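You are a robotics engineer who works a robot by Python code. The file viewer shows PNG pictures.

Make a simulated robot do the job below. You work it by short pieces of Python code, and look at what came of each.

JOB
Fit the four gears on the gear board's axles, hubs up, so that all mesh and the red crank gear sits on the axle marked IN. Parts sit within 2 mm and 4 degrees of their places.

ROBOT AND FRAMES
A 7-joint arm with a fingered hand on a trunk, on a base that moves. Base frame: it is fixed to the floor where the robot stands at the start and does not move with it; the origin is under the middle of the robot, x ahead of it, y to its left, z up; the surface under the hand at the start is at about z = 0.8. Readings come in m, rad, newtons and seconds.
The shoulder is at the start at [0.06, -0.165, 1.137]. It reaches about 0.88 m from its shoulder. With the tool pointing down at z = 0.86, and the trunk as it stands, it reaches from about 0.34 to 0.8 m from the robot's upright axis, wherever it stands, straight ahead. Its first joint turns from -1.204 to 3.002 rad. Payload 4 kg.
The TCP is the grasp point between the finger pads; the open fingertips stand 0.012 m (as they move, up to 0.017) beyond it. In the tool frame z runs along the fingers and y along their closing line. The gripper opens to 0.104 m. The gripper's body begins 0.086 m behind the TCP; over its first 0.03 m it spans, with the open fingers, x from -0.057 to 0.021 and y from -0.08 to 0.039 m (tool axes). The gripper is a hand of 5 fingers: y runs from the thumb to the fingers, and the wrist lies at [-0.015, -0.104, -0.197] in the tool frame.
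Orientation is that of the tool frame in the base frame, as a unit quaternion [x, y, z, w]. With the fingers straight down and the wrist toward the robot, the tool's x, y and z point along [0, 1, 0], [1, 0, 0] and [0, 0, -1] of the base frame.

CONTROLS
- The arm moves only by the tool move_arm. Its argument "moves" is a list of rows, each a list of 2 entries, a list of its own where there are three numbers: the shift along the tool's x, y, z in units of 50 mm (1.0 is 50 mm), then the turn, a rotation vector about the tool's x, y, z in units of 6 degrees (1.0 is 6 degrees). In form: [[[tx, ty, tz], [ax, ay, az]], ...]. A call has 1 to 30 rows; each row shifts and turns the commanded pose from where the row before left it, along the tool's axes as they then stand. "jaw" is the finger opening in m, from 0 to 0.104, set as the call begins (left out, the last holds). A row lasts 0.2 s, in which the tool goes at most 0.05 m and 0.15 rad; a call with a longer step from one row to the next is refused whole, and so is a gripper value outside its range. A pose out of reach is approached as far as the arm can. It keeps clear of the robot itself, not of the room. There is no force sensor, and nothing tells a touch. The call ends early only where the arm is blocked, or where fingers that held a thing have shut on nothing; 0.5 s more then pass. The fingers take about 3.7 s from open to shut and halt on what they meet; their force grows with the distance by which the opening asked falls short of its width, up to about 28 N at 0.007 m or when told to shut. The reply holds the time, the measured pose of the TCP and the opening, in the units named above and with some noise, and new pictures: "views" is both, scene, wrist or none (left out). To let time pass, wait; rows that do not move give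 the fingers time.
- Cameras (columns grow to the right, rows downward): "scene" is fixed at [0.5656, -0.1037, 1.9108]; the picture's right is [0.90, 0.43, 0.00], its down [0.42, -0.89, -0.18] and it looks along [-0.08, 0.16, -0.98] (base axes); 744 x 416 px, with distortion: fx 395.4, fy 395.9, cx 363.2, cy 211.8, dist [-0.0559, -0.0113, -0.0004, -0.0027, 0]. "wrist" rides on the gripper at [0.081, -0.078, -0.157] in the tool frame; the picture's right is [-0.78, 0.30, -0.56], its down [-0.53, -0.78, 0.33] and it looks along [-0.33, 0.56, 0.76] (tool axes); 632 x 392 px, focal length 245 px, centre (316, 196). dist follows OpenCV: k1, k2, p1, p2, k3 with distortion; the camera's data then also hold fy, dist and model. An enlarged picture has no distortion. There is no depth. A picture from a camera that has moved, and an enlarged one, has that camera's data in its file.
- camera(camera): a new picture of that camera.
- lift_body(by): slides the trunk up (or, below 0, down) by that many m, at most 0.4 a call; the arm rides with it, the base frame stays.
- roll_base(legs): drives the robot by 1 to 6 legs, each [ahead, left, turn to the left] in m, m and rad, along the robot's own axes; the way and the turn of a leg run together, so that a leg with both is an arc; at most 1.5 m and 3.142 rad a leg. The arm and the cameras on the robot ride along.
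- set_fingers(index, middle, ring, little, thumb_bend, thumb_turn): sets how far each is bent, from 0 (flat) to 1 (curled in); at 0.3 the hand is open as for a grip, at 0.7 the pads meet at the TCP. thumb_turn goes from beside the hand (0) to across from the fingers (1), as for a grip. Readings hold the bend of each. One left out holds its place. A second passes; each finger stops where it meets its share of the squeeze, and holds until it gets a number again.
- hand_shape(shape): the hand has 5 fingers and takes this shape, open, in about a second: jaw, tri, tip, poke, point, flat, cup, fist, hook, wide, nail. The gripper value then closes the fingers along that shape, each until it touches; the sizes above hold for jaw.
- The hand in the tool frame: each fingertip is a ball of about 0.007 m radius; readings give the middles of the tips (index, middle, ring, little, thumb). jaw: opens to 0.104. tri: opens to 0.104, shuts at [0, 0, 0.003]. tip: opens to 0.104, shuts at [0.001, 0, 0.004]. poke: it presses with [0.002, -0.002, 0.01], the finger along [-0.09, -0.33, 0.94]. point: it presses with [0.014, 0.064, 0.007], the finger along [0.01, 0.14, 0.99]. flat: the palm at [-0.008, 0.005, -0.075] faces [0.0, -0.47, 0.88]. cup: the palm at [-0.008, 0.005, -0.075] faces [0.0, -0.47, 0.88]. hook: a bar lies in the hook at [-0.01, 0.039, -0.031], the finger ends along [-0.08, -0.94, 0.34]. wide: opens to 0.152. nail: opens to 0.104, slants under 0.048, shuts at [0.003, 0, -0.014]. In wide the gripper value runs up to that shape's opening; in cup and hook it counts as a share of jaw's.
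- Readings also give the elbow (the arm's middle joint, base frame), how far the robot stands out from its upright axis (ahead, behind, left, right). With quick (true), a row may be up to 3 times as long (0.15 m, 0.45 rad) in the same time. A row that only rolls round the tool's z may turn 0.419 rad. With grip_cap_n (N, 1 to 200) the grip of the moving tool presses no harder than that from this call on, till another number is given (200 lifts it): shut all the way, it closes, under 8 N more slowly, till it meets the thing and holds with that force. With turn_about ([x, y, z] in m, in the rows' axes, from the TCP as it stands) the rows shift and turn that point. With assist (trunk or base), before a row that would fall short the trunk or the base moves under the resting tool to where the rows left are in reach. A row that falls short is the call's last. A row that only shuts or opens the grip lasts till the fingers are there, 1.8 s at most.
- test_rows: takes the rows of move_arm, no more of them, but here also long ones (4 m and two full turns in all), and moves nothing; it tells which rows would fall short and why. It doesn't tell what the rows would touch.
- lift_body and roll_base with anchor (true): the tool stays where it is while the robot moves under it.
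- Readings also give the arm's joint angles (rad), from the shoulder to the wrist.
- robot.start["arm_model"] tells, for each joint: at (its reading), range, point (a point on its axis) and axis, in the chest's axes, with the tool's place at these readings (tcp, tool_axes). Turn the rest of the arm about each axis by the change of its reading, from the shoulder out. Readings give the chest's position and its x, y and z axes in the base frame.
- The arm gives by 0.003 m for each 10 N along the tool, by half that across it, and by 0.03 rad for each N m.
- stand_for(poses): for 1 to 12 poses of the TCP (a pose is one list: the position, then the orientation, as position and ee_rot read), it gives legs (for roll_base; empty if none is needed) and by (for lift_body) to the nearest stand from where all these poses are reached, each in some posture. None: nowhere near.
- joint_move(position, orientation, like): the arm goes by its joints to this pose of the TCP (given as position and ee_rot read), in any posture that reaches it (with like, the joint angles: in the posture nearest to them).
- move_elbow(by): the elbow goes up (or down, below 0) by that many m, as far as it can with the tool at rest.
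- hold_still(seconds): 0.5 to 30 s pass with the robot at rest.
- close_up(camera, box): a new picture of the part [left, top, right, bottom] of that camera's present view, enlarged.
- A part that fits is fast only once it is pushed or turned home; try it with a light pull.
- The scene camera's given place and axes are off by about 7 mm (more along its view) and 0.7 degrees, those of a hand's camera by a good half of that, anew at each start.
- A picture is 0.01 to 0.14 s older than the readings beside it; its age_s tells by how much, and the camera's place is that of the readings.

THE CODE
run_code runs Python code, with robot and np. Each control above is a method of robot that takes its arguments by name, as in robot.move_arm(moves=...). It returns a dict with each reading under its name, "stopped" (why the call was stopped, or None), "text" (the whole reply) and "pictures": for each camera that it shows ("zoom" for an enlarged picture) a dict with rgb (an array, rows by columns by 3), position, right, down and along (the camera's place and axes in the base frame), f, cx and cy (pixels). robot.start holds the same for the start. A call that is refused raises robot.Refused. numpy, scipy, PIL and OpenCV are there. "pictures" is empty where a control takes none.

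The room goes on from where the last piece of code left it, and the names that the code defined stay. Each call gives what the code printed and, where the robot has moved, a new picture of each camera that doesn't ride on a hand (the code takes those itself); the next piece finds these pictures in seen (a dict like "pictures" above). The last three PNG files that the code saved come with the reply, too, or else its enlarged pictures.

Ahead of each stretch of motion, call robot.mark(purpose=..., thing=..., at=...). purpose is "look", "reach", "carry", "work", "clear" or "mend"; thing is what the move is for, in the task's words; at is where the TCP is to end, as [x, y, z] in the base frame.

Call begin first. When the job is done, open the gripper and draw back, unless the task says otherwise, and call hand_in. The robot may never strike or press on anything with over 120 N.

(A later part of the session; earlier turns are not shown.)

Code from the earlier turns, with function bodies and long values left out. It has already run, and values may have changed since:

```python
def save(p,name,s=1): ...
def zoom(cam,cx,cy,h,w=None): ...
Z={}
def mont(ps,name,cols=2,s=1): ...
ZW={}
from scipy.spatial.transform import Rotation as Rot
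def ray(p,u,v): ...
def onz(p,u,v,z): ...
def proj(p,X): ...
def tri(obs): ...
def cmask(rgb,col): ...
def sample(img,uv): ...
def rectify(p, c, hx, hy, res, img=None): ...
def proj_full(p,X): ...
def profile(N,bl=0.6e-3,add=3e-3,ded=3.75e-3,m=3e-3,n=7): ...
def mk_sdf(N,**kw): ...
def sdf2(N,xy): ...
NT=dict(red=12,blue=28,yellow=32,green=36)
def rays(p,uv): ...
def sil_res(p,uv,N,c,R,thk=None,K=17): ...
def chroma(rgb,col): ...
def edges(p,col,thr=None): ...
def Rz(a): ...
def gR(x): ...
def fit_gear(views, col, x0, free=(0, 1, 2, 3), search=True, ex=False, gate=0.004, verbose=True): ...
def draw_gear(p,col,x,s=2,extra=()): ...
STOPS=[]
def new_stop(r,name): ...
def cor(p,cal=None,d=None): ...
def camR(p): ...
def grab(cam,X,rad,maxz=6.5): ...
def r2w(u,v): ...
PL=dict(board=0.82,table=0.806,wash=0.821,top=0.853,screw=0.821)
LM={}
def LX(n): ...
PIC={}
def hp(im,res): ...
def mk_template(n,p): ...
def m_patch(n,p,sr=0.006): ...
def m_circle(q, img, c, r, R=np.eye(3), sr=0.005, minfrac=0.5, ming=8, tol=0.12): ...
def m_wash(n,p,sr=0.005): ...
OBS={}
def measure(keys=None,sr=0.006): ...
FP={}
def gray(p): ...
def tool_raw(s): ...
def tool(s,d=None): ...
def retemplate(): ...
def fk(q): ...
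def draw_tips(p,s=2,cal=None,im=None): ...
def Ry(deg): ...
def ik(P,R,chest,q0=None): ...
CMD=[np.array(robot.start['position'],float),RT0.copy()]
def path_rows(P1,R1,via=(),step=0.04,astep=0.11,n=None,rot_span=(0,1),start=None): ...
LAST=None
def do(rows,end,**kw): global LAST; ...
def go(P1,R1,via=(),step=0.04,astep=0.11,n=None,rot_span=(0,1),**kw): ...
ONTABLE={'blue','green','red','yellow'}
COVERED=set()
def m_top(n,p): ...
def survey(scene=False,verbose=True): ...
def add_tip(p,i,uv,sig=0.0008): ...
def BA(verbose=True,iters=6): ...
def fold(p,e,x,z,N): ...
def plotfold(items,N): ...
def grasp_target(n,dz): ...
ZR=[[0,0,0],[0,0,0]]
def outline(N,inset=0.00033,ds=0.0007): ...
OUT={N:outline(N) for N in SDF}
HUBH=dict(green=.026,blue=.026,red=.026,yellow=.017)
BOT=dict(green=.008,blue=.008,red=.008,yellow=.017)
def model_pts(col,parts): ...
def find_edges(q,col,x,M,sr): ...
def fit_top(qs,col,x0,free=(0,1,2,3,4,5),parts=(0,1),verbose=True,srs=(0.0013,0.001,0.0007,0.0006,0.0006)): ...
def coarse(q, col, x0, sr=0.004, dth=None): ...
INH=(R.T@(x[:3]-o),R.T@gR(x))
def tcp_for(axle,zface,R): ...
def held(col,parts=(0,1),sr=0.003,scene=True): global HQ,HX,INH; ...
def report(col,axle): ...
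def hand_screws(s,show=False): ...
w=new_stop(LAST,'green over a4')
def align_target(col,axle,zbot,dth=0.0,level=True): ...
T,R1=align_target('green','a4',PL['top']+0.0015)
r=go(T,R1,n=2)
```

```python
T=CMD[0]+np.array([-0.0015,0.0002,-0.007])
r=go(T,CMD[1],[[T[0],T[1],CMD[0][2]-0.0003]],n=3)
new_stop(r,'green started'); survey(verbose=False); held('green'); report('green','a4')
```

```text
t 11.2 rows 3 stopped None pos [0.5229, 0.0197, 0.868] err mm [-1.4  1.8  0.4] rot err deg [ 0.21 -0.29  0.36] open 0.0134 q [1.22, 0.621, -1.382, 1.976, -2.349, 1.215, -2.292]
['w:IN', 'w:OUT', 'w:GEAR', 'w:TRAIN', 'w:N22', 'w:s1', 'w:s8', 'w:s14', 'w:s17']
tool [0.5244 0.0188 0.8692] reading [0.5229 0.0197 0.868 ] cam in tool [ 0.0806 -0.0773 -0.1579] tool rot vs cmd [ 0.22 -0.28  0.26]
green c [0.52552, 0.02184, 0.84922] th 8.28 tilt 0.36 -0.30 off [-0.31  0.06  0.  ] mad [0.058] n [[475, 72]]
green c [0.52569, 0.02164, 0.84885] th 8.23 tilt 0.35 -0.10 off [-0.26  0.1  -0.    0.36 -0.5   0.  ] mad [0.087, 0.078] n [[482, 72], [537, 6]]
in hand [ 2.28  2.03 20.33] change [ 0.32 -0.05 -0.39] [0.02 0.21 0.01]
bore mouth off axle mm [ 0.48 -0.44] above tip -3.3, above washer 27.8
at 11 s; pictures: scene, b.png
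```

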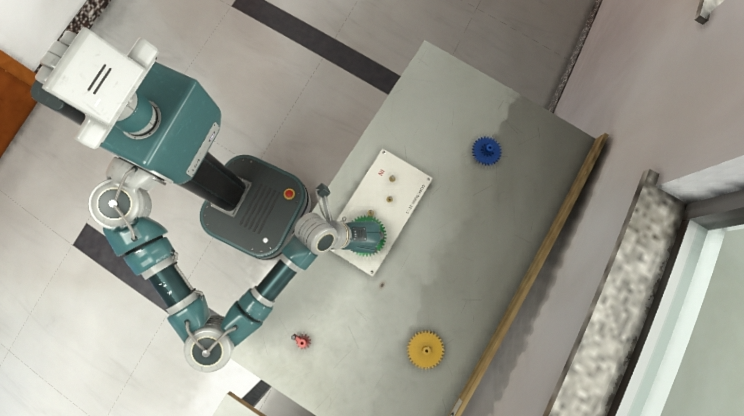

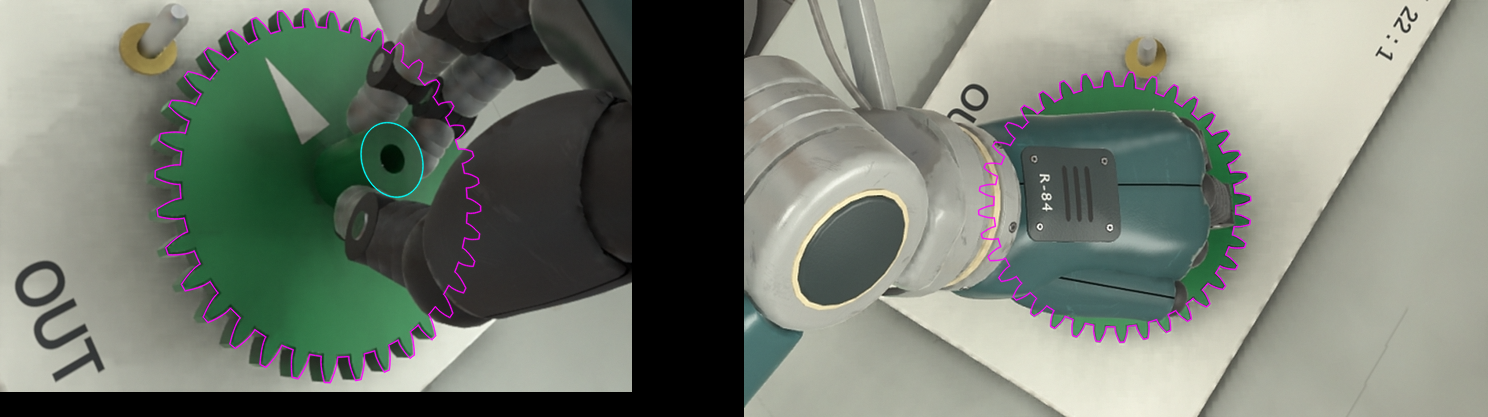

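```python
T=CMD[0]+np.array([-0.0003,0.0003,-0.0275])
r=go(T,CMD[1],step=0.008)
new_stop(r,'green down'); survey(verbose=False); held('green'); report('green','a4')
```

```text
t 12.6 rows 6 stopped None pos [0.5234, 0.0195, 0.8429] err mm [-0.6  1.3  2.8] rot err deg [ 0.21 -0.29  0.36] open 0.0134 q [1.176, 0.618, -1.408, 1.953, -2.405, 1.169, -2.286]
['w:IN', 'w:OUT', 'w:GEAR', 'w:TRAIN', 'w:N22', 'w:a1', 'w:s8', 'w:s17']
tool [0.5243 0.0191 0.8425] reading [0.5234 0.0195 0.8429] cam in tool [ 0.0804 -0.0781 -0.1566] tool rot vs cmd [ 0.23 -0.25  0.28]
green c [0.52523, 0.02204, 0.82281] th 8.47 tilt 0.23 0.10 off [-0.29  0.09  0.  ] mad [0.064] n [[477, 72]]
green c [0.52537, 0.02199, 0.82258] th 8.46 tilt 0.21 0.05 off [-0.28  0.06  0.    0.29  0.15  0.  ] mad [0.066, 0.232] n [[477, 72], [535, 9]]
in hand [ 2.46  1.81 19.91] change [ 0.18 -0.22 -0.42] [ 0.17 -0.07 -0.21]
bore mouth off axle mm [ 0.26 -0.09] above tip -29.4, above washer 1.7
at 13 s; pictures: scene, b.png
```

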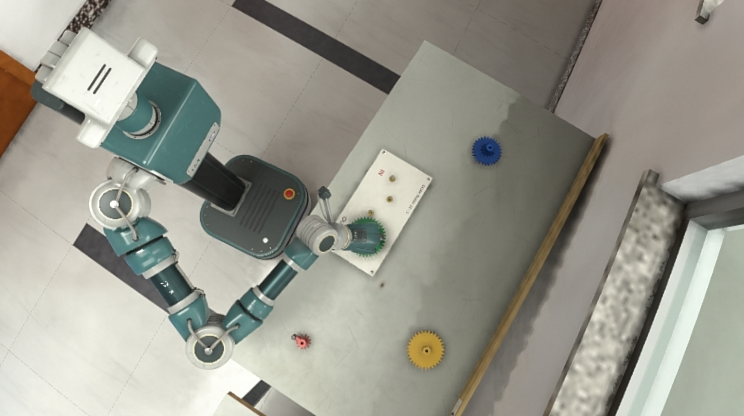

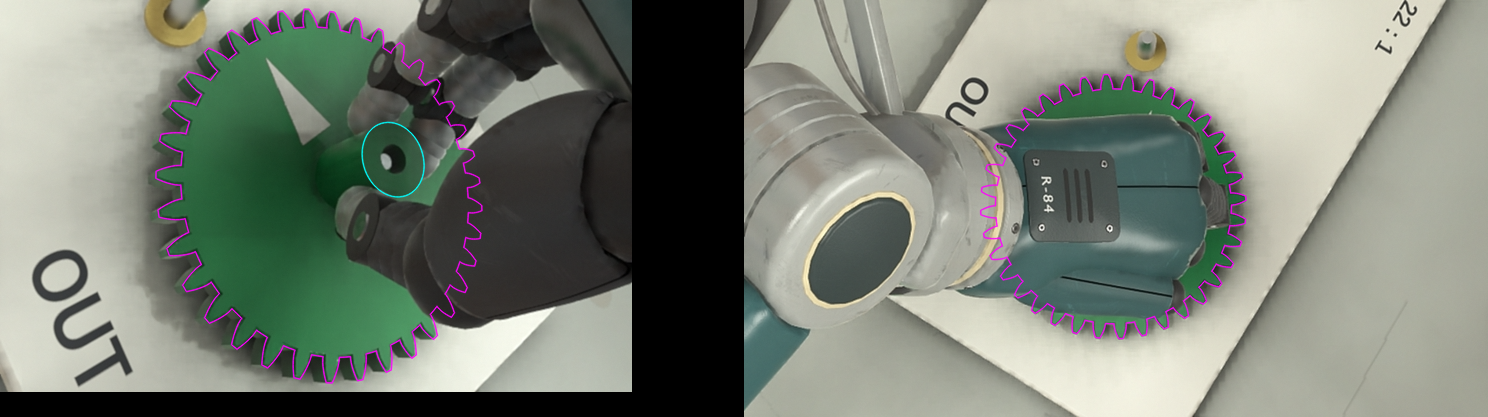

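```python
COVERED.add('a4')
T=CMD[0]+np.array([0.012,0.012,0.055])
robot.mark(purpose='clear',thing='green gear',at=T.tolist())
r=do([ZR],CMD,jaw=0.032)
r=go(T,Ry(30),[[CMD[0][0],CMD[0][1],0.885]],step=0.025,jaw=0.05)
new_stop(r,'green released'); survey(verbose=False)
PLACED={}
def placed(col,x0,cams=('wrist','scene'),dth=None):
    rad=NT[col]*0.0015+0.006; qs=[cor(grab(c,x0[:3],max(rad,0.035))) for c in cams]
    x=coarse(qs[0],col,x0,0.001,dth); x=fit_top(qs,col,x); PLACED[col]=x; return qs
qs=placed('green',HX); print(PL,LM['a4']['xy']); mont([draw_gear(q,'green',PLACED['green'],1) for q in qs],'b.png')
quat=lambda R:Rot.from_matrix(R).as_quat().tolist()
poses=[[.741,.405,.83]+quat(Ry(30)),[.741,.405,.89]+quat(Ry(30)),[.8,-.185,.83]+quat(Ry(-15)),[.8,-.185,.88]+quat(Ry(-15)),[.495,-.305,.83]+quat(Ry(-80)),[.541,.148,.88]+quat(Ry(30)),[.509,.09,.88]+quat(Ry(20)),[.523,.205,.88]+quat(Ry(30))]
print(robot.stand_for(poses=poses)['text'])
ch=np.array([.06,.215,1.137])
for nm,P,ys in [('blue',[.741,.405,.83],(20,30,40)),('blue',[.735,.40,.88],(30,)),('a2',[.541,.148,.84],(20,35,50)),('yellow',[.80,-.185,.83],(-25,-15,-5)),('yellow',[.80,-.185,.87],(-15,)),('a3',[.509,.09,.84],(-10,0,20,35,50)),('red',[.495,-.305,.83],(-60,-70,-80,-100)),('a1',[.523,.205,.84],(-20,0,20,40))]:
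    for y in ys:
        q,e=ik(np.array(P),Ry(y),ch); print(nm,y,q.round(2),round(e,2),(fk(q)[2][3]+ch).round(2))
```

```text
t 14.2 rows 1 stopped None pos [0.5226, 0.0191, 0.8398] err mm [-1.4  0.9 -0.3] rot err deg [ 0.21 -0.29  0.36] open 0.0331 q [1.173, 0.618, -1.412, 1.953, -2.409, 1.169, -2.285]
t 15.8 rows 4 stopped None pos [0.5351, 0.0311, 0.8975] err mm [-0.9  0.9  2.4] rot err deg [ 0.14 -0.21 -0.26] open 0.0484 q [1.281, 0.572, -1.353, 1.915, -2.25, 1.248, -2.314]
['w:IN', 'w:OUT', 'w:GEAR', 'w:TRAIN', 'w:N22', 'w:a2', 'w:a3', 'w:s3', 'w:s4', 'w:s8', 'w:s13', 'w:s14', 'w:s17']
tool [0.5363 0.0314 0.8966] reading [0.5351 0.0311 0.8975] cam in tool [ 0.0806 -0.0771 -0.1552] tool rot vs cmd [ 0.16 -0.3  -0.21]
green c [0.52531, 0.02186, 0.82255] th 8.50 tilt -0.03 -0.05 off [-0.22  0.08  0.   -0.37  0.    0.  ] mad [0.095, 0.302] n [[645, 72], [304]]
{'board': 0.8126887563104537, 'table': 0.8004726234380688, 'wash': 0.8128795153881375, 'top': 0.843998183532819, 'screw': 0.821} [0.5251 0.022 ]
legs: [[0.225, 0.225, 0.0]]
by: -0.3
blue 20 [ 1.45 -0.12 -1.76  0.82 -2.    0.86 -2.33] 0.0 [0.45 0.11 1.09]
blue 30 [ 1.44 -0.1  -1.74  0.81 -1.88  0.79 -2.59] 0.01 [0.45 0.1  1.09]
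blue 40 [ 1.42 -0.09 -1.69  0.76 -1.74  0.76 -2.91] 0.01 [0.45 0.1  1.09]
blue 30 [ 1.53 -0.04 -1.72  0.93 -1.85  0.86 -2.55] 0.0 [0.46 0.09 1.12]
a2 20 [ 1.33  0.89 -1.63  2.15 -2.41  1.1  -2.03] 0.0 [ 0.34 -0.2   1.08]
a2 35 [ 1.38  0.94 -1.68  2.1  -2.24  0.89 -2.37] 0.0 [ 0.33 -0.21  1.09]
a2 50 [ 1.52  0.94 -1.84  2.03 -1.97  0.69 -2.76] 0.0 [ 0.33 -0.21  1.12]
yellow -25 [ 1.42  0.7  -1.68  0.76 -1.9   0.81 -2.44] 0.0 [ 0.39 -0.15  1.1 ]
yellow -15 [ 1.4   0.72 -1.63  0.74 -1.77  0.75 -2.74] 0.01 [ 0.38 -0.16  1.09]
yellow -5 [ 1.42  0.74 -1.69  0.74 -1.57  0.69 -3.  ] 6.17 [ 0.38 -0.16  1.1 ]
yellow -15 [ 1.47  0.75 -1.63  0.79 -1.78  0.82 -2.73] 0.01 [ 0.38 -0.17  1.11]
a3 -10 [ 1.41  0.94 -1.77  2.3  -2.52  1.43 -1.47] 0.01 [ 0.33 -0.21  1.1 ]
a3 0 [ 1.29  1.02 -1.63  2.3  -2.53  1.32 -1.7 ] 0.01 [ 0.31 -0.23  1.08]
a3 20 [ 1.18  1.11 -1.5   2.27 -2.41  1.06 -2.16] 0.0 [ 0.27 -0.24  1.08]
a3 35 [ 1.3   1.15 -1.61  2.21 -2.21  0.85 -2.5 ] 0.0 [ 0.27 -0.25  1.1 ]
a3 50 [ 1.44  1.16 -1.76  2.13 -1.9   0.7  -2.94] 0.01 [ 0.27 -0.25  1.11]
red -60 [ 0.24  1.58 -0.59  1.85 -2.35  1.16 -1.55] 0.0 [ 0.13 -0.29  1.13]
red -70 [ 0.82  1.52 -1.13  1.83 -2.35  1.32 -1.42] 0.0 [ 0.15 -0.29  1.12]
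red -80 [ 1.04  1.47 -1.34  1.79 -2.33  1.44 -1.29] 0.0 [ 0.16 -0.28  1.12]
red -100 [ 1.33  1.37 -1.63  1.68 -2.21  1.63 -1.01] 0.0 [ 0.2  -0.28  1.12]
a1 -20 [ 1.71  0.4  -2.05  2.1  -2.24  1.48 -0.94] 0.0 [ 0.44 -0.06  1.17]
a1 0 [ 1.56  0.58 -1.91  2.16 -2.43  1.38 -1.37] 0.0 [ 0.41 -0.12  1.13]
a1 20 [ 1.39  0.72 -1.72  2.17 -2.46  1.19 -1.85] 0.0 [ 0.38 -0.16  1.09]
a1 40 [ 1.4   0.8  -1.71  2.12 -2.28  0.93 -2.29] 0.0 [ 0.36 -0.18  1.09]
at 16 s; pictures: scene, b.png
```

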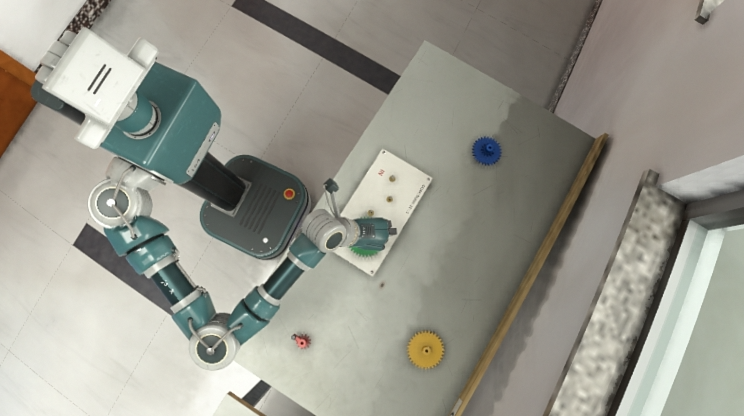

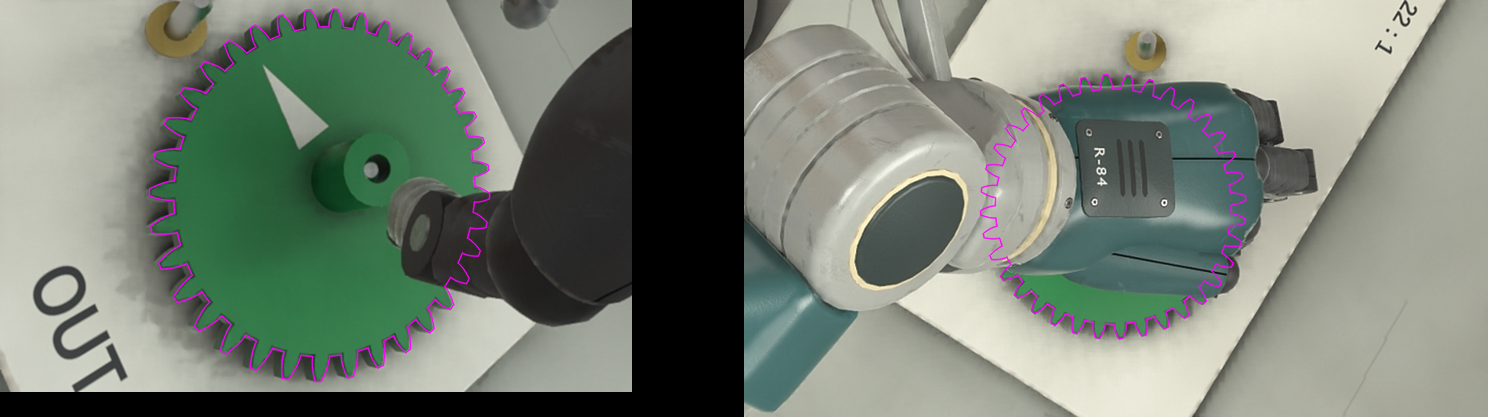

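```python
def test_seq(seq,shift=(0,0,0)):
    rows=[];p,R=CMD
    for P,Rn in seq:
        q=np.array(P)-shift; rows.append([(R.T@(q-p)/0.05).tolist(),(Rot.from_matrix(R.T@Rn).as_rotvec()/np.radians(6)).tolist()]); p,R=q,Rn
    t=robot.test_rows(moves=rows)['text']; return t.split('fingertips at')[0].strip()
for sh in([.06,.215,0],[.075,.215,0]):
    print(sh)
    print(' blue',test_seq([([.741,.405,.88],Ry(25)),([.741,.405,.83],Ry(25)),([.73,.395,.90],Ry(25)),([.541,.148,.89],Ry(25)),([.541,.148,.84],Ry(25))],sh))
    print(' yellow',test_seq([([.541,.148,.89],Ry(25)),([.8,-.185,.875],Ry(-22)),([.8,-.185,.83],Ry(-22)),([.79,-.18,.89],Ry(-22)),([.509,.09,.89],Ry(10)),([.509,.09,.84],Ry(10)),([.509,.09,.85],Ry(40)),([.509,.09,.85],Ry(-10))],sh))
    print(' red',test_seq([([.541,.148,.89],Ry(25)),([.52,-.08,.91],Ry(-25)),([.495,-.305,.89],Ry(-80)),([.495,-.305,.825],Ry(-80)),([.495,-.305,.89],Ry(-80)),([.52,-.05,.91],Ry(-35)),([.523,.205,.89],Ry(10)),([.523,.205,.84],Ry(10))],sh))
```

```text
[0.06, 0.215, 0]
 blue every row is in reach
 yellow every row is in reach
 red every row is in reach
[0.075, 0.215, 0]
 blue every row is in reach
 yellow every row is in reach
 red every row is in reach
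at 16 s; pictures: scene
```

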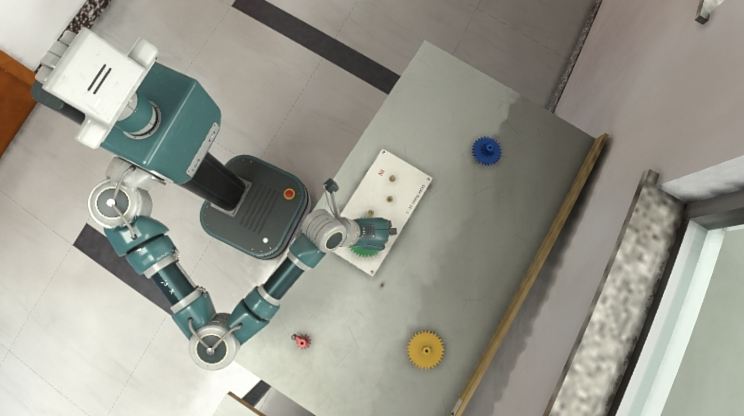

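```python
B=FP['hub_blue']
robot.mark(purpose='reach',thing='blue gear',at=[float(B[0]),float(B[1]),0.831])
b0=np.array(LAST['robot x, y, heading'])
r=robot.roll_base(legs=[[0.065,0.215,0.0]]); print(r['text'])
b1=np.array(r['robot x, y, heading']); D=Rz(b1[2]-b0[2])
CMD[0]=np.r_[b1[:2],0]+D@(CMD[0]-np.r_[b0[:2],0]); CMD[1]=D@CMD[1]; print(CMD[0])
new_stop(r,'base moved'); survey(verbose=True)
```

```text
t: 17.9
position: [0.6024, 0.2405, 0.8949]
ee_rot: [0.503, 0.865, 0.001, 0.001]
opening: 0.0484
shape: tri
bend: [0.51, 0.5, 0.95, 0.96, 0.5, 1.0]
fingertips: [[0.0092, 0.0318, 0.0039], [-0.0078, 0.0319, 0.0041], [-0.0251, -0.007, -0.0548], [-0.0358, -0.0082, -0.0619], [0.0008, -0.0321, 0.0034]]
joint angles: [1.281, 0.571, -1.353, 1.913, -2.251, 1.248, -2.316]
elbow: [0.4117, -0.1225, 1.0558]
trunk travel left (down, up): [-0.631, 0.279]
robot x, y, heading: [0.0687, 0.2113, -0.005]
stands out: [0.602, 0.24, 0.24, 0.402]
chest position: [0.0698, 0.2091, 1.1368]
chest axes: [[1.0, -0.0021, -0.0029], [0.0021, 1.0, 0.0016], [0.0029, -0.0016, 1.0]]
[0.6066 0.2413 0.8951]
['w:N22', 'w:a1', 'w:s3', 'w:s5', 'w:s8', 'w:s9', 'w:hub_blue']
n 148 median mm 0.033, sig 0.39 bad [((2, 'wrist', 's10'), 0.69), ((3, 'wrist', 'a2'), 0.64), ((7, 'wrist', 's3'), 9.16)]
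scene [ 2.53 -4.77  0.72 -3.8   6.93 -0.96] sd [1.28 1.26 2.02 0.83 0.98 1.96]
wrist [ 4.32  3.66  9.64 -0.04 -0.71 -1.87] sd [0.44 0.49 1.56 1.48 1.23 1.73]
stop 6 green down [ 0.78 -0.16 -0.12 -2.02  0.92 -0.66]
stop 7 green released [ 0.22  0.37  0.74 -0.03 -0.66  1.81]
stop 8 base moved [-0.28 -0.14  0.21  0.08 -0.31  0.24]
{'board': (0.8126, 0.0013), 'table': (0.8004, 0.0013), 'wash': (0.8128, 0.0013), 'top': (0.844, 0.0013)}
[[0.52288, 0.20569], [0.54098, 0.14804], [0.50915, 0.08965], [0.52513, 0.02208]] [60.4181 66.5047 69.4321]
{'hub_blue': array([0.7407, 0.4063, 0.8346]), 'hub_green': array([ 0.4558, -0.1477,  0.8344]), 'hub_red': array([ 0.4946, -0.3058,  0.8342]), 'hub_yellow': array([ 0.8001, -0.1844,  0.8342])}
tool [0.6038 0.2401 0.8956] reading [0.6024 0.2405 0.8949] cam in tool [ 0.0799 -0.077  -0.1574] tool rot vs cmd [ 0.15 -0.28 -0.24]
at 18 s; pictures: scene, 317_zoom.png, 318_zoom.png, 319_zoom.png
```

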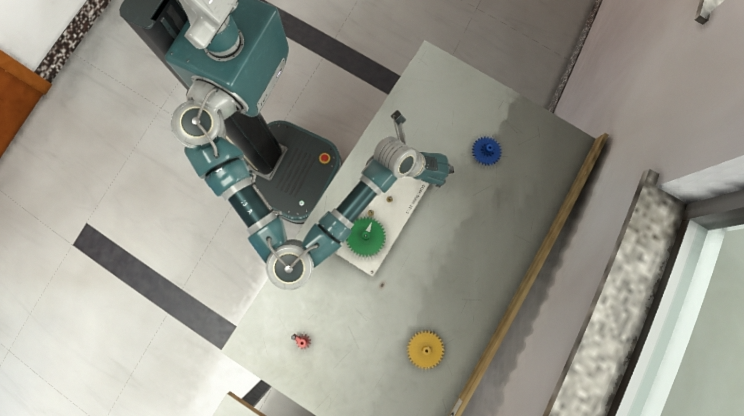

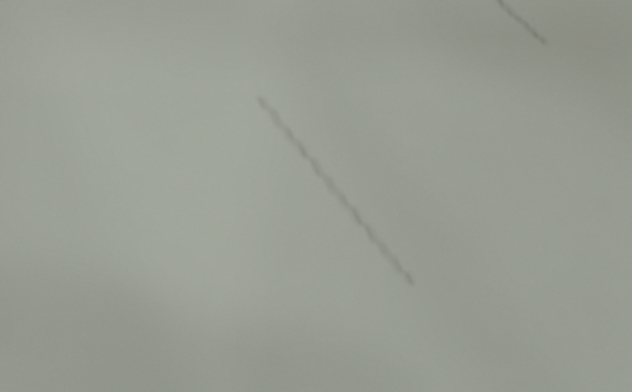

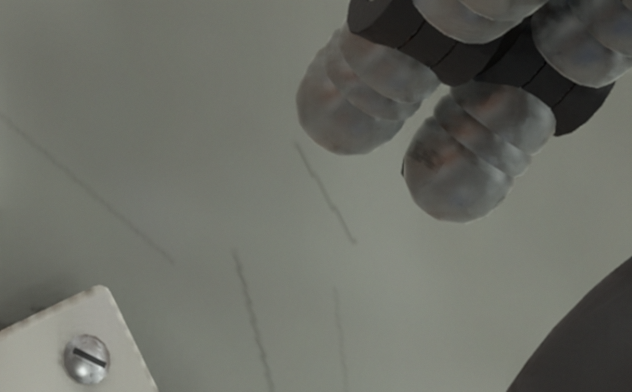

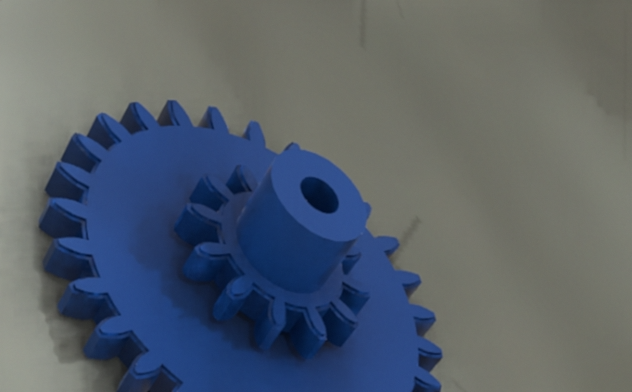

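```python
OBS.pop((7,'wrist','s3'))
CMD[0]=tool(8)[0]-np.array([0.0003,0.001,0.0005])
B=FP['hub_blue']; xb=np.r_[B-[0,0,.026],np.radians(4.8),0,0]
qb=[cor(grab('wrist',xb[:3],0.05)),cor(Z['blue']),cor(ZW['blue'])]
xb=fit_top(qb,'blue',xb)
NT['bp']=12
def pin_search(qs,x,N=12,zs=np.arange(0.006,0.013,0.00025)):
    Q,n=OUT[N]; best=[]
    for z in zs:
        for th in np.radians(np.arange(0,360/N,0.5)):
            sc=0
            for q in qs:
                g=np.asarray(q['rgb']).astype(np.float32).sum(2) if 'g' not in q else q['g']; q['g']=g
                R=Rot.from_rotvec([x[4],x[5],0]).as_matrix()@Rz(th)
                f=lambda d:sample(g,proj(q,x[:3]+np.c_[Q+d*n,np.full(len(Q),z)]@R.T))
                sc+=np.tanh((f(-0.0003)-f(0.0003))/20).mean()
            best.append((sc,z,np.degrees(th)))
    best.sort(reverse=True); return best[:4]
bb=pin_search(qb,xb); print(bb)
xp=xb.copy(); xp[2]+=bb[0][1]; xp[3]=np.radians(bb[0][2])
save({'rgb':draw_gear(qb[0],'bp',xp,2,[(0.0105,0)])},'a.png')
```

```text
blue c [0.74085, 0.40649, 0.80845] th 4.95 tilt -0.02 -0.00 off [-0.31  0.02  0.   -0.24 -0.01  0.   -0.28  0.04  0.  ] mad [0.048, 0.136, 0.074] n [[556, 72], [588, 72], [588, 72]]
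[(np.float32(1.5630009), np.float64(0.010250000000000004), np.float64(21.0)), (np.float32(1.5203304), np.float64(0.010250000000000004), np.float64(21.5)), (np.float32(1.4766471), np.float64(0.008750000000000003), np.float64(21.0)), (np.float32(1.4664623), np.float64(0.010250000000000004), np.float64(20.5))]
at 18 s; pictures: a.png
```

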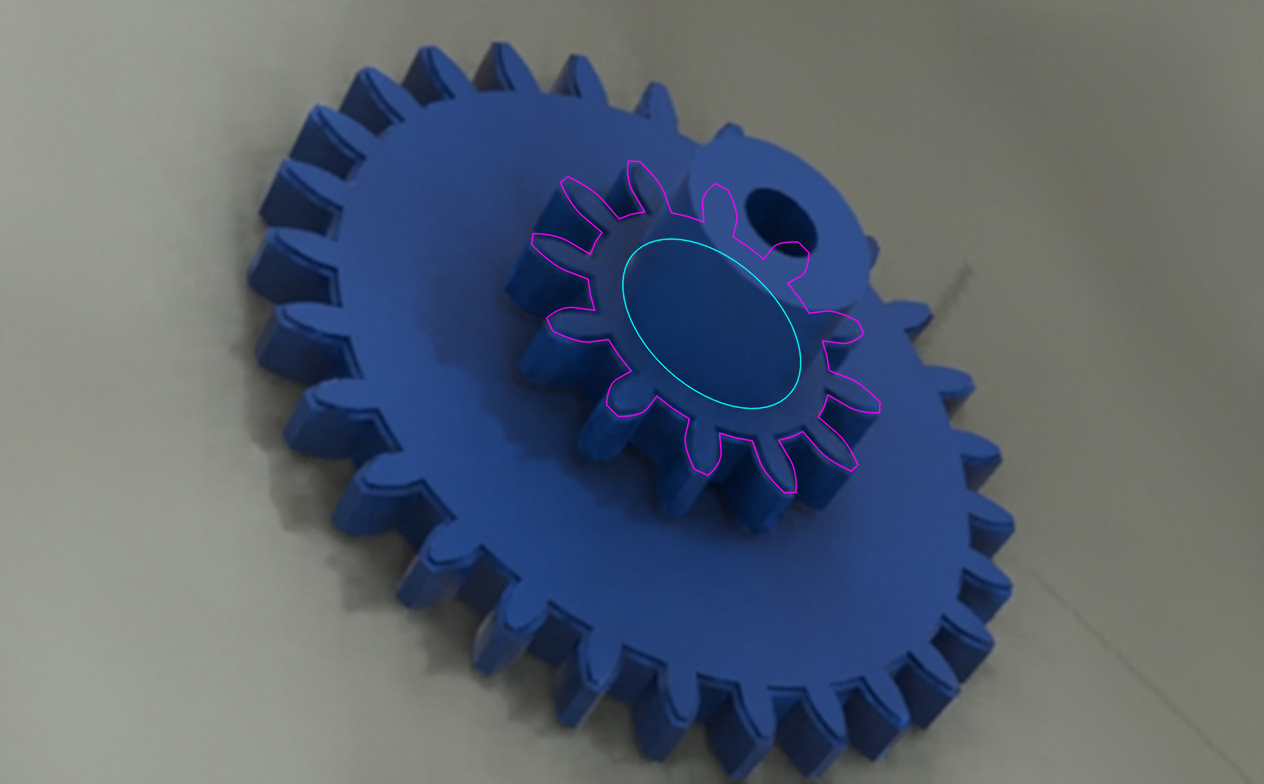

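```python
HUBH['yellow']=0.016; BOT['yellow']=0.018; BPD=np.radians(21.1)-xb[3]
HUBT=np.array([0.0015,0.0022,0])
R1=Ry(25); T=B+[0,0,0.012]-R1@HUBT-[0.0003,0.001,0.0005]
r=go(T,R1,[[T[0]-0.008,T[1]-0.01,0.905]],step=0.035,rot_span=(0,0.8),jaw=0.044)
new_stop(r,'over blue'); survey(verbose=False)
p=grab('wrist',xb[:3],0.05); fit_top([cor(p)],'blue',xb); save({'rgb':draw_tips(p)},'a.png')
T=grasp_target('blue',-0.003); print(T,T-CMD[0])
```

```text
t 20.9 rows 9 stopped None pos [0.737, 0.405, 0.8492] err mm [-2.1  1.9  3.1] rot err deg [ 0.04 -0.16 -0.25] open 0.0435 q [1.358, -0.073, -1.489, 0.937, -2.204, 0.993, -2.438]
['w:s5', 'w:s6', 'w:hub_blue']
tool [0.7382 0.4055 0.8489] reading [0.737  0.405  0.8492] cam in tool [ 0.0808 -0.0773 -0.1571] tool rot vs cmd [ 0.06 -0.09 -0.35]
blue c [0.73972, 0.40598, 0.80935] th 4.97 tilt -0.06 0.04 off [-0.26  0.01  0.  ] mad [0.07] n [[477, 72]]
[0.7394 0.4012 0.8291] [ 0.0004 -0.0019 -0.017 ]
at 21 s; pictures: scene, a.png
```

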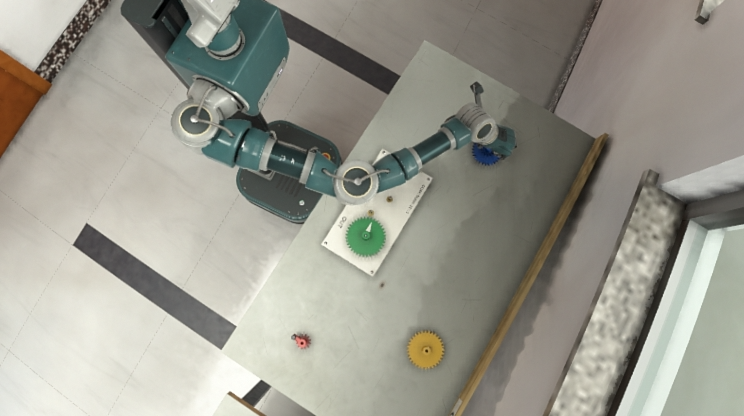

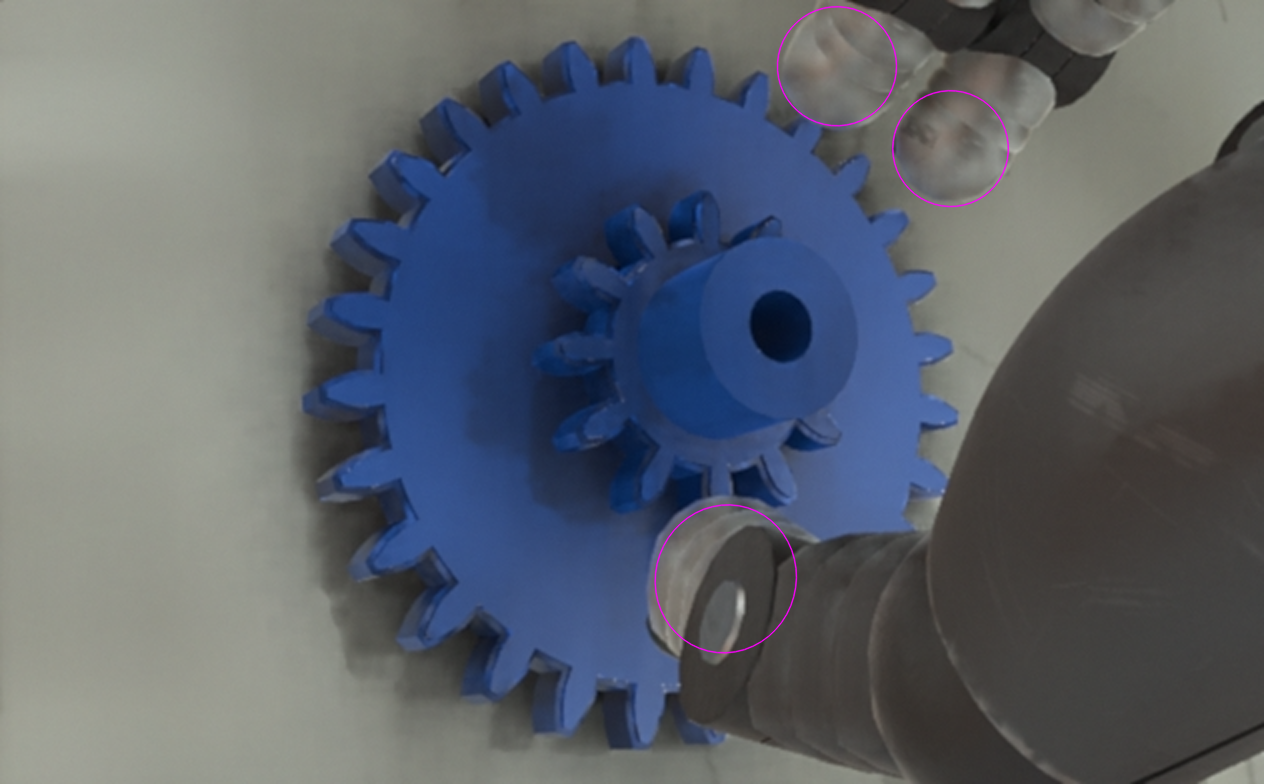

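```python
T=CMD[0]+np.array([0.0002,-0.0018,-0.0163])
r=go(T,CMD[1],step=0.01,jaw=0.032)
r=do([ZR],CMD,jaw=0.0); print(r['fingertips'])
ONTABLE.discard('blue')
new_stop(r,'blue gripped'); survey(verbose=False)
o,R=tool(len(STOPS)-1); INH=(R.T@(xb[:3]-o),R.T@gR(xb)); held('blue',sr=0.004)
```

```text
t 21.7 rows 2 stopped None pos [0.7396, 0.4007, 0.8311] err mm [ 0.3 -0.6  1.3] rot err deg [ 0.04 -0.16 -0.25] open 0.032 q [1.333, -0.073, -1.501, 0.916, -2.213, 0.962, -2.443]
t 23.7 rows 1 stopped None pos [0.7397, 0.4009, 0.8313] err mm [ 0.4 -0.4  1.5] rot err deg [ 0.04 -0.16 -0.25] open 0.011 q [1.333, -0.073, -1.501, 0.918, -2.213, 0.962, -2.442]
[[0.0099, 0.015, 0.0041], [-0.0097, 0.0061, 0.0018], [-0.0252, -0.007, -0.0611], [-0.0363, -0.0078, -0.0663], [-0.0007, -0.0125, 0.0023]]
['w:s5', 'w:s6']
tool [0.7399 0.4017 0.8315] reading [0.7397 0.4009 0.8313] cam in tool [ 0.082  -0.0781 -0.157 ] tool rot vs cmd [ 0.2  -0.19 -0.43]
blue c [0.73821, 0.40699, 0.80882] th -0.73 tilt -0.09 0.05 off [-0.27 -0.    0.  ] mad [0.064] n [[397, 72]]
blue c [0.73836, 0.407, 0.80862] th -0.64 tilt 0.01 -0.02 off [-0.25 -0.01  0.   -0.25  0.    0.  ] mad [0.069, 0.142] n [[397, 72], [240]]
in hand [ 5.44  0.75 22.85] change [ 1.5  -2.06 -0.18] [-0.04 -0.01  5.58]
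at 24 s; pictures: scene, b.png
```

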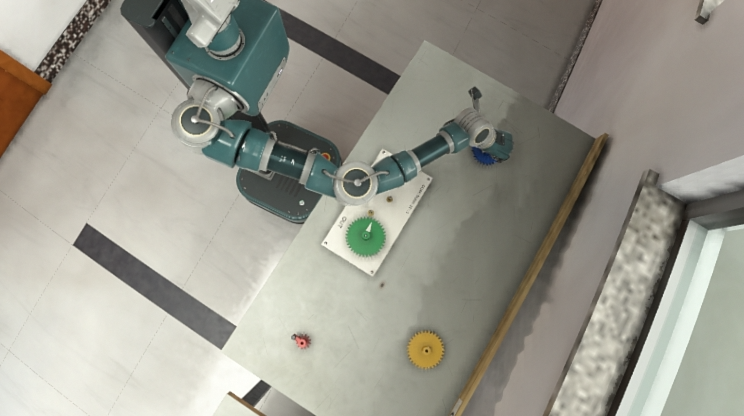

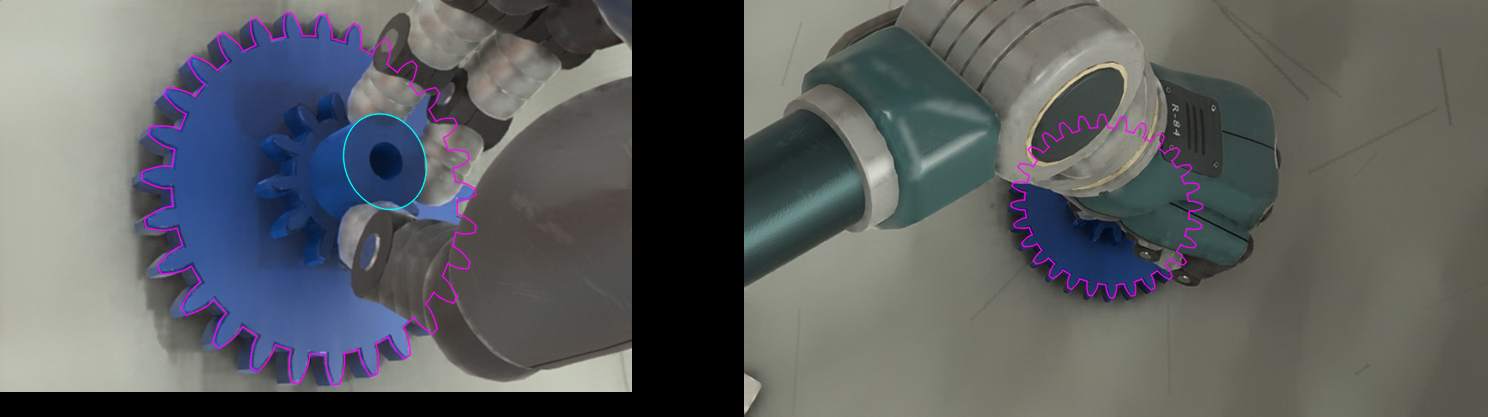

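```python
R1=Ry(25); T=tcp_for('a2',PL['top']+0.008+0.008,R1)
robot.mark(purpose='carry',thing='blue gear',at=[float(T[0]),float(T[1]),0.845])
r=go(CMD[0]+[-0.006,-0.008,0.02],CMD[1],[CMD[0]+[0,0,0.012]],step=0.01); print(r['fingertips'])
new_stop(r,'blue lifted'); survey(verbose=False); held('blue',sr=0.004)
```

```text
t 24.9 rows 4 stopped None pos [0.7325, 0.394, 0.8504] err mm [-0.8  0.7  0.6] rot err deg [ 0.04 -0.16 -0.25] open 0.0088 q [1.363, -0.026, -1.496, 1.011, -2.208, 1.009, -2.412]
[[0.0099, 0.015, 0.0041], [-0.0094, 0.0052, 0.0032], [-0.0257, -0.0041, -0.0657], [-0.0376, -0.0064, -0.0712], [0.0, -0.0119, 0.0029]]
['w:s5', 'w:s6']
tool [0.7345 0.3939 0.8509] reading [0.7325 0.394  0.8504] cam in tool [ 0.0804 -0.0759 -0.1578] tool rot vs cmd [ 0.03 -0.23 -0.31]
blue c [0.73244, 0.39889, 0.82819] th -0.63 tilt -2.49 1.02 off [-0.31  0.02  0.  ] mad [0.055] n [[392, 72]]
blue c [0.73264, 0.39874, 0.82778] th -0.73 tilt -2.59 1.18 off [-0.27  0.01 -0.   -0.14  0.    0.  ] mad [0.073, 0.197] n [[397, 72], [238]]
in hand [ 5.16  0.23 23.14] change [-0.27 -0.53  0.29] [ 2.14 -1.7   0.2 ]
at 25 s; pictures: scene, b.png
```

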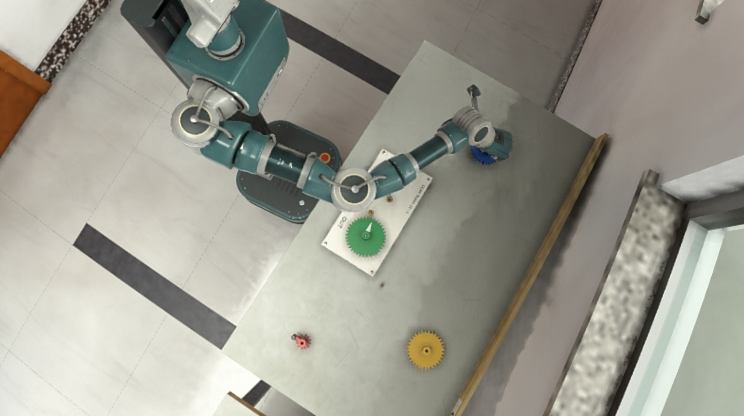

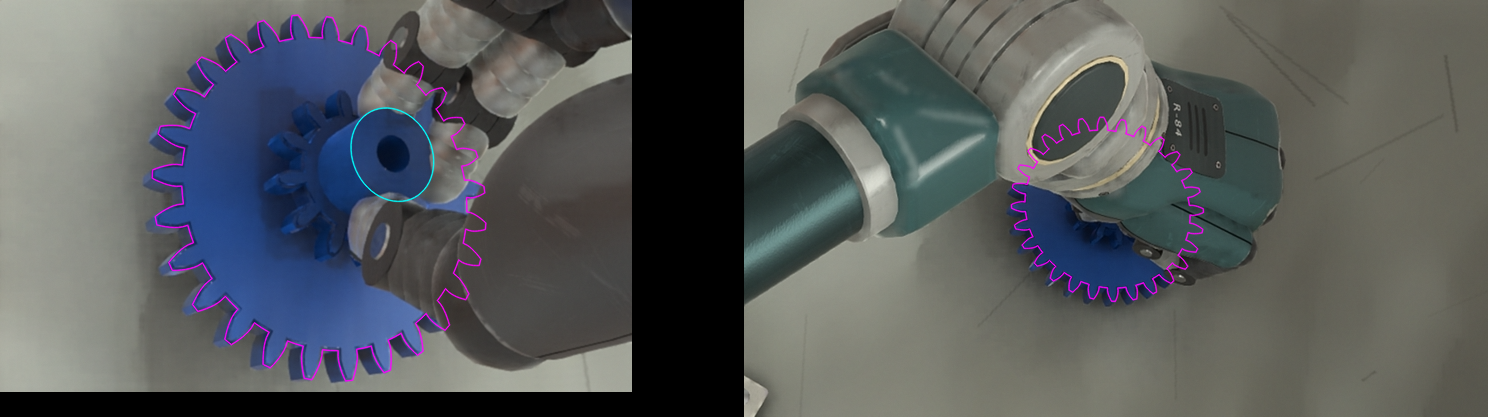

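```python
prev=INH; held('blue',sr=0.003)
dd=np.linalg.norm(prev[0]-INH[0]); da=np.degrees(Rot.from_matrix(prev[1]@INH[1].T).magnitude()); print(dd,da)
def level_R(yaw):
    R=Ry(yaw); z=(R@INH[1])[:,2]; return Rot.from_rotvec([z[1],-z[0],0]).as_matrix()@R
if dd<0.0004 and da<0.5:
    R1=level_R(25); T=tcp_for('a2',PL['top']+0.008+0.007,R1)-[0,0.001,0.001]
    r=go(T,R1,[CMD[0]+[-0.03,-0.04,0.05],T+[0.015,0.02,0.025]],step=0.033); print(r['fingertips'])
    w=new_stop(r,'blue over a2'); save(w,'a.png',2); survey(verbose=False); held('blue'); report('blue','a2')
```

```text
blue c [0.7324, 0.39888, 0.82824] th -0.70 tilt -2.57 1.10 off [-0.32  0.02  0.  ] mad [0.057] n [[395, 72]]
blue c [0.73259, 0.39878, 0.82785] th -0.76 tilt -2.58 1.23 off [-0.27  0.01  0.   -0.04  0.    0.  ] mad [0.072, 0.184] n [[399, 72], [238]]
in hand [ 5.22  0.2  23.07] change [ 0.06 -0.03 -0.07] [0.04 0.03 0.03]
9.39385643808341e-05 0.05950799699767583
t 28.0 rows 13 stopped None pos [0.5401, 0.1424, 0.8814] err mm [-1.9  1.3  0.3] rot err deg [-0.02  0.2  -0.25] open 0.0079 q [1.304, 0.953, -1.489, 2.234, -2.313, 1.105, -2.157]
[[0.01, 0.0145, 0.0042], [-0.0086, 0.0048, 0.0027], [-0.0257, -0.0041, -0.0657], [-0.0376, -0.0064, -0.0712], [-0.001, -0.0121, 0.0029]]
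['w:IN', 'w:GEAR', 'w:a1', 'w:spot', 'w:s3', 'w:s4', 'w:s8', 'w:s9', 'w:s14', 'w:t1', 'w:t3']
tool [0.5413 0.1428 0.8807] reading [0.5401 0.1424 0.8814] cam in tool [ 0.0804 -0.078  -0.1562] tool rot vs cmd [ 0.14 -0.09 -0.24]
blue c [0.53939, 0.14937, 0.85826] th 3.62 tilt 1.48 0.76 off [-0.3   0.01  0.  ] mad [0.055] n [[391, 72]]
blue c [0.53939, 0.14937, 0.85826] th 3.62 tilt 1.48 0.76 off [-0.3   0.01  0.    0.03  0.    0.  ] mad [0.055, 0.185] n [[391, 72], [9]]
in hand [ 6.07  0.05 22.64] change [ 0.85 -0.15 -0.43] [ 0.28  1.76 -4.22]
bore mouth off axle mm [-1.27  1.7 ] above tip 5.9, above washer 37.1
at 28 s; pictures: scene, a.png, b.png
```

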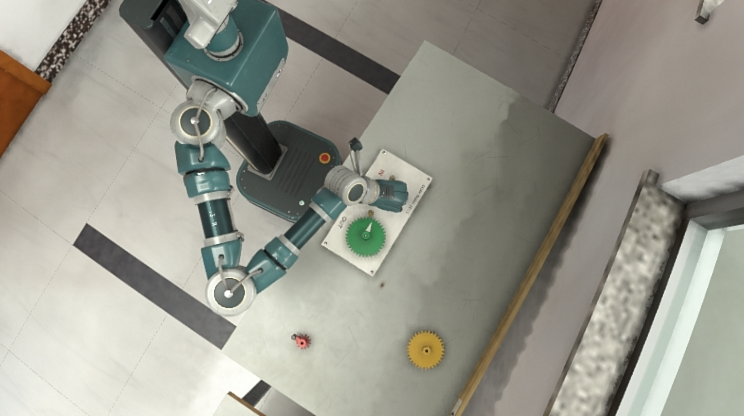

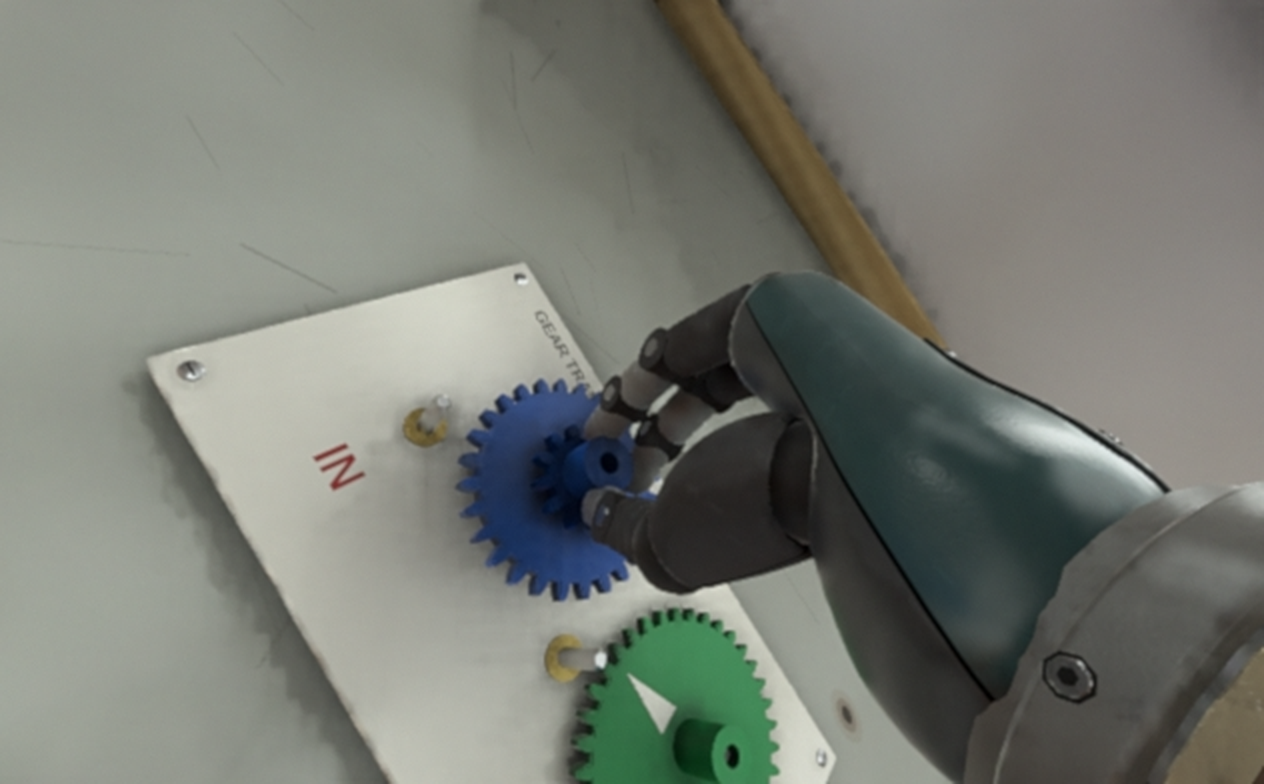

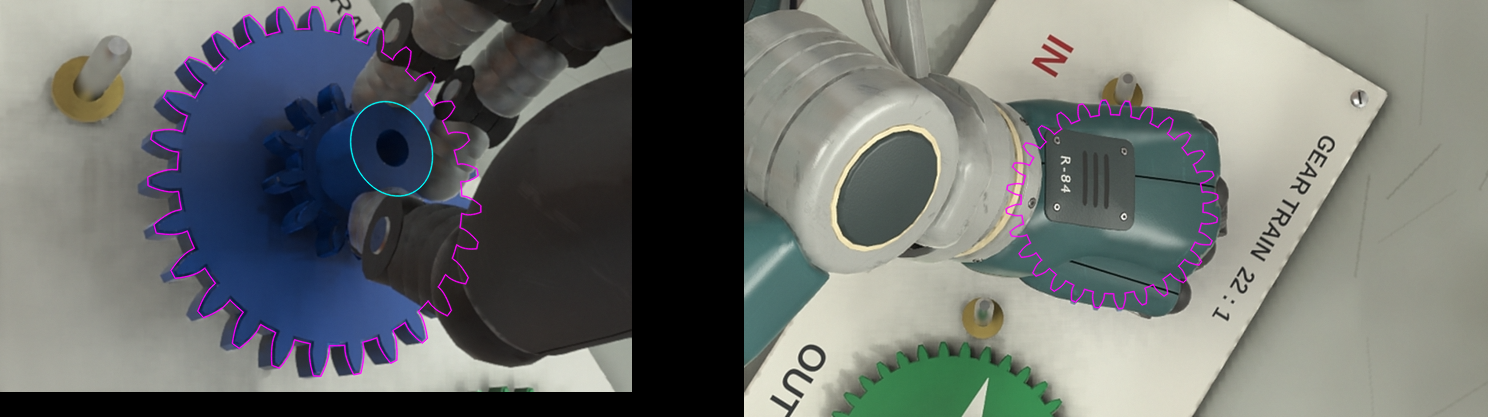

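```python
def mouth(col): return HX[:3]-gR(HX)[:,2]*BOT[col]
T,R1=align_target('blue','a2',PL['top']+0.001); T[0]-=0.0004
r=go(T,R1,n=2)
new_stop(r,'blue at tip'); survey(verbose=False); held('blue',scene=False); report('blue','a2')
e=mouth('blue')[:2]-LM['a2']['xy']
if np.linalg.norm(e)<0.002 and np.degrees(np.hypot(HX[4],HX[5]))<1.2:
    T=CMD[0]+np.r_[-e*0.9,PL['top']-0.006-mouth('blue')[2]]
    r=go(T,CMD[1],[[T[0],T[1],CMD[0][2]-0.0003]],n=3)
    new_stop(r,'blue started'); survey(verbose=False); held('blue',scene=False); report('blue','a2')
print(r['fingertips'])
```

```text
t 29.7 rows 2 stopped None pos [0.5405, 0.142, 0.8758] err mm [-2.   1.8 -0.6] rot err deg [-0.08  0.03 -0.13] open 0.0087 q [1.297, 0.941, -1.499, 2.238, -2.354, 1.127, -2.149]
['w:IN', 'w:GEAR', 'w:a1', 'w:spot', 'w:s3', 'w:s4', 'w:s8', 'w:s14', 'w:t1', 'w:t3']
tool [0.5416 0.1422 0.8759] reading [0.5405 0.142  0.8758] cam in tool [ 0.0801 -0.0777 -0.1566] tool rot vs cmd [ 0.02 -0.26 -0.24]
blue c [0.54088, 0.14828, 0.85315] th 4.77 tilt -0.94 -1.23 off [-0.29  0.01  0.  ] mad [0.056] n [[397, 72]]
in hand [ 5.81  0.84 22.78] change [-0.26  0.79  0.14] [-0.61 -1.13 -1.21]
bore mouth off axle mm [0.51 0.35] above tip 0.7, above washer 31.8
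[[0.0081, 0.0166, 0.0037], [-0.0086, 0.0048, 0.0027], [-0.0257, -0.0041, -0.0657], [-0.0376, -0.0064, -0.0712], [0.0012, -0.0118, 0.0032]]
at 30 s; pictures: scene, b.png
```

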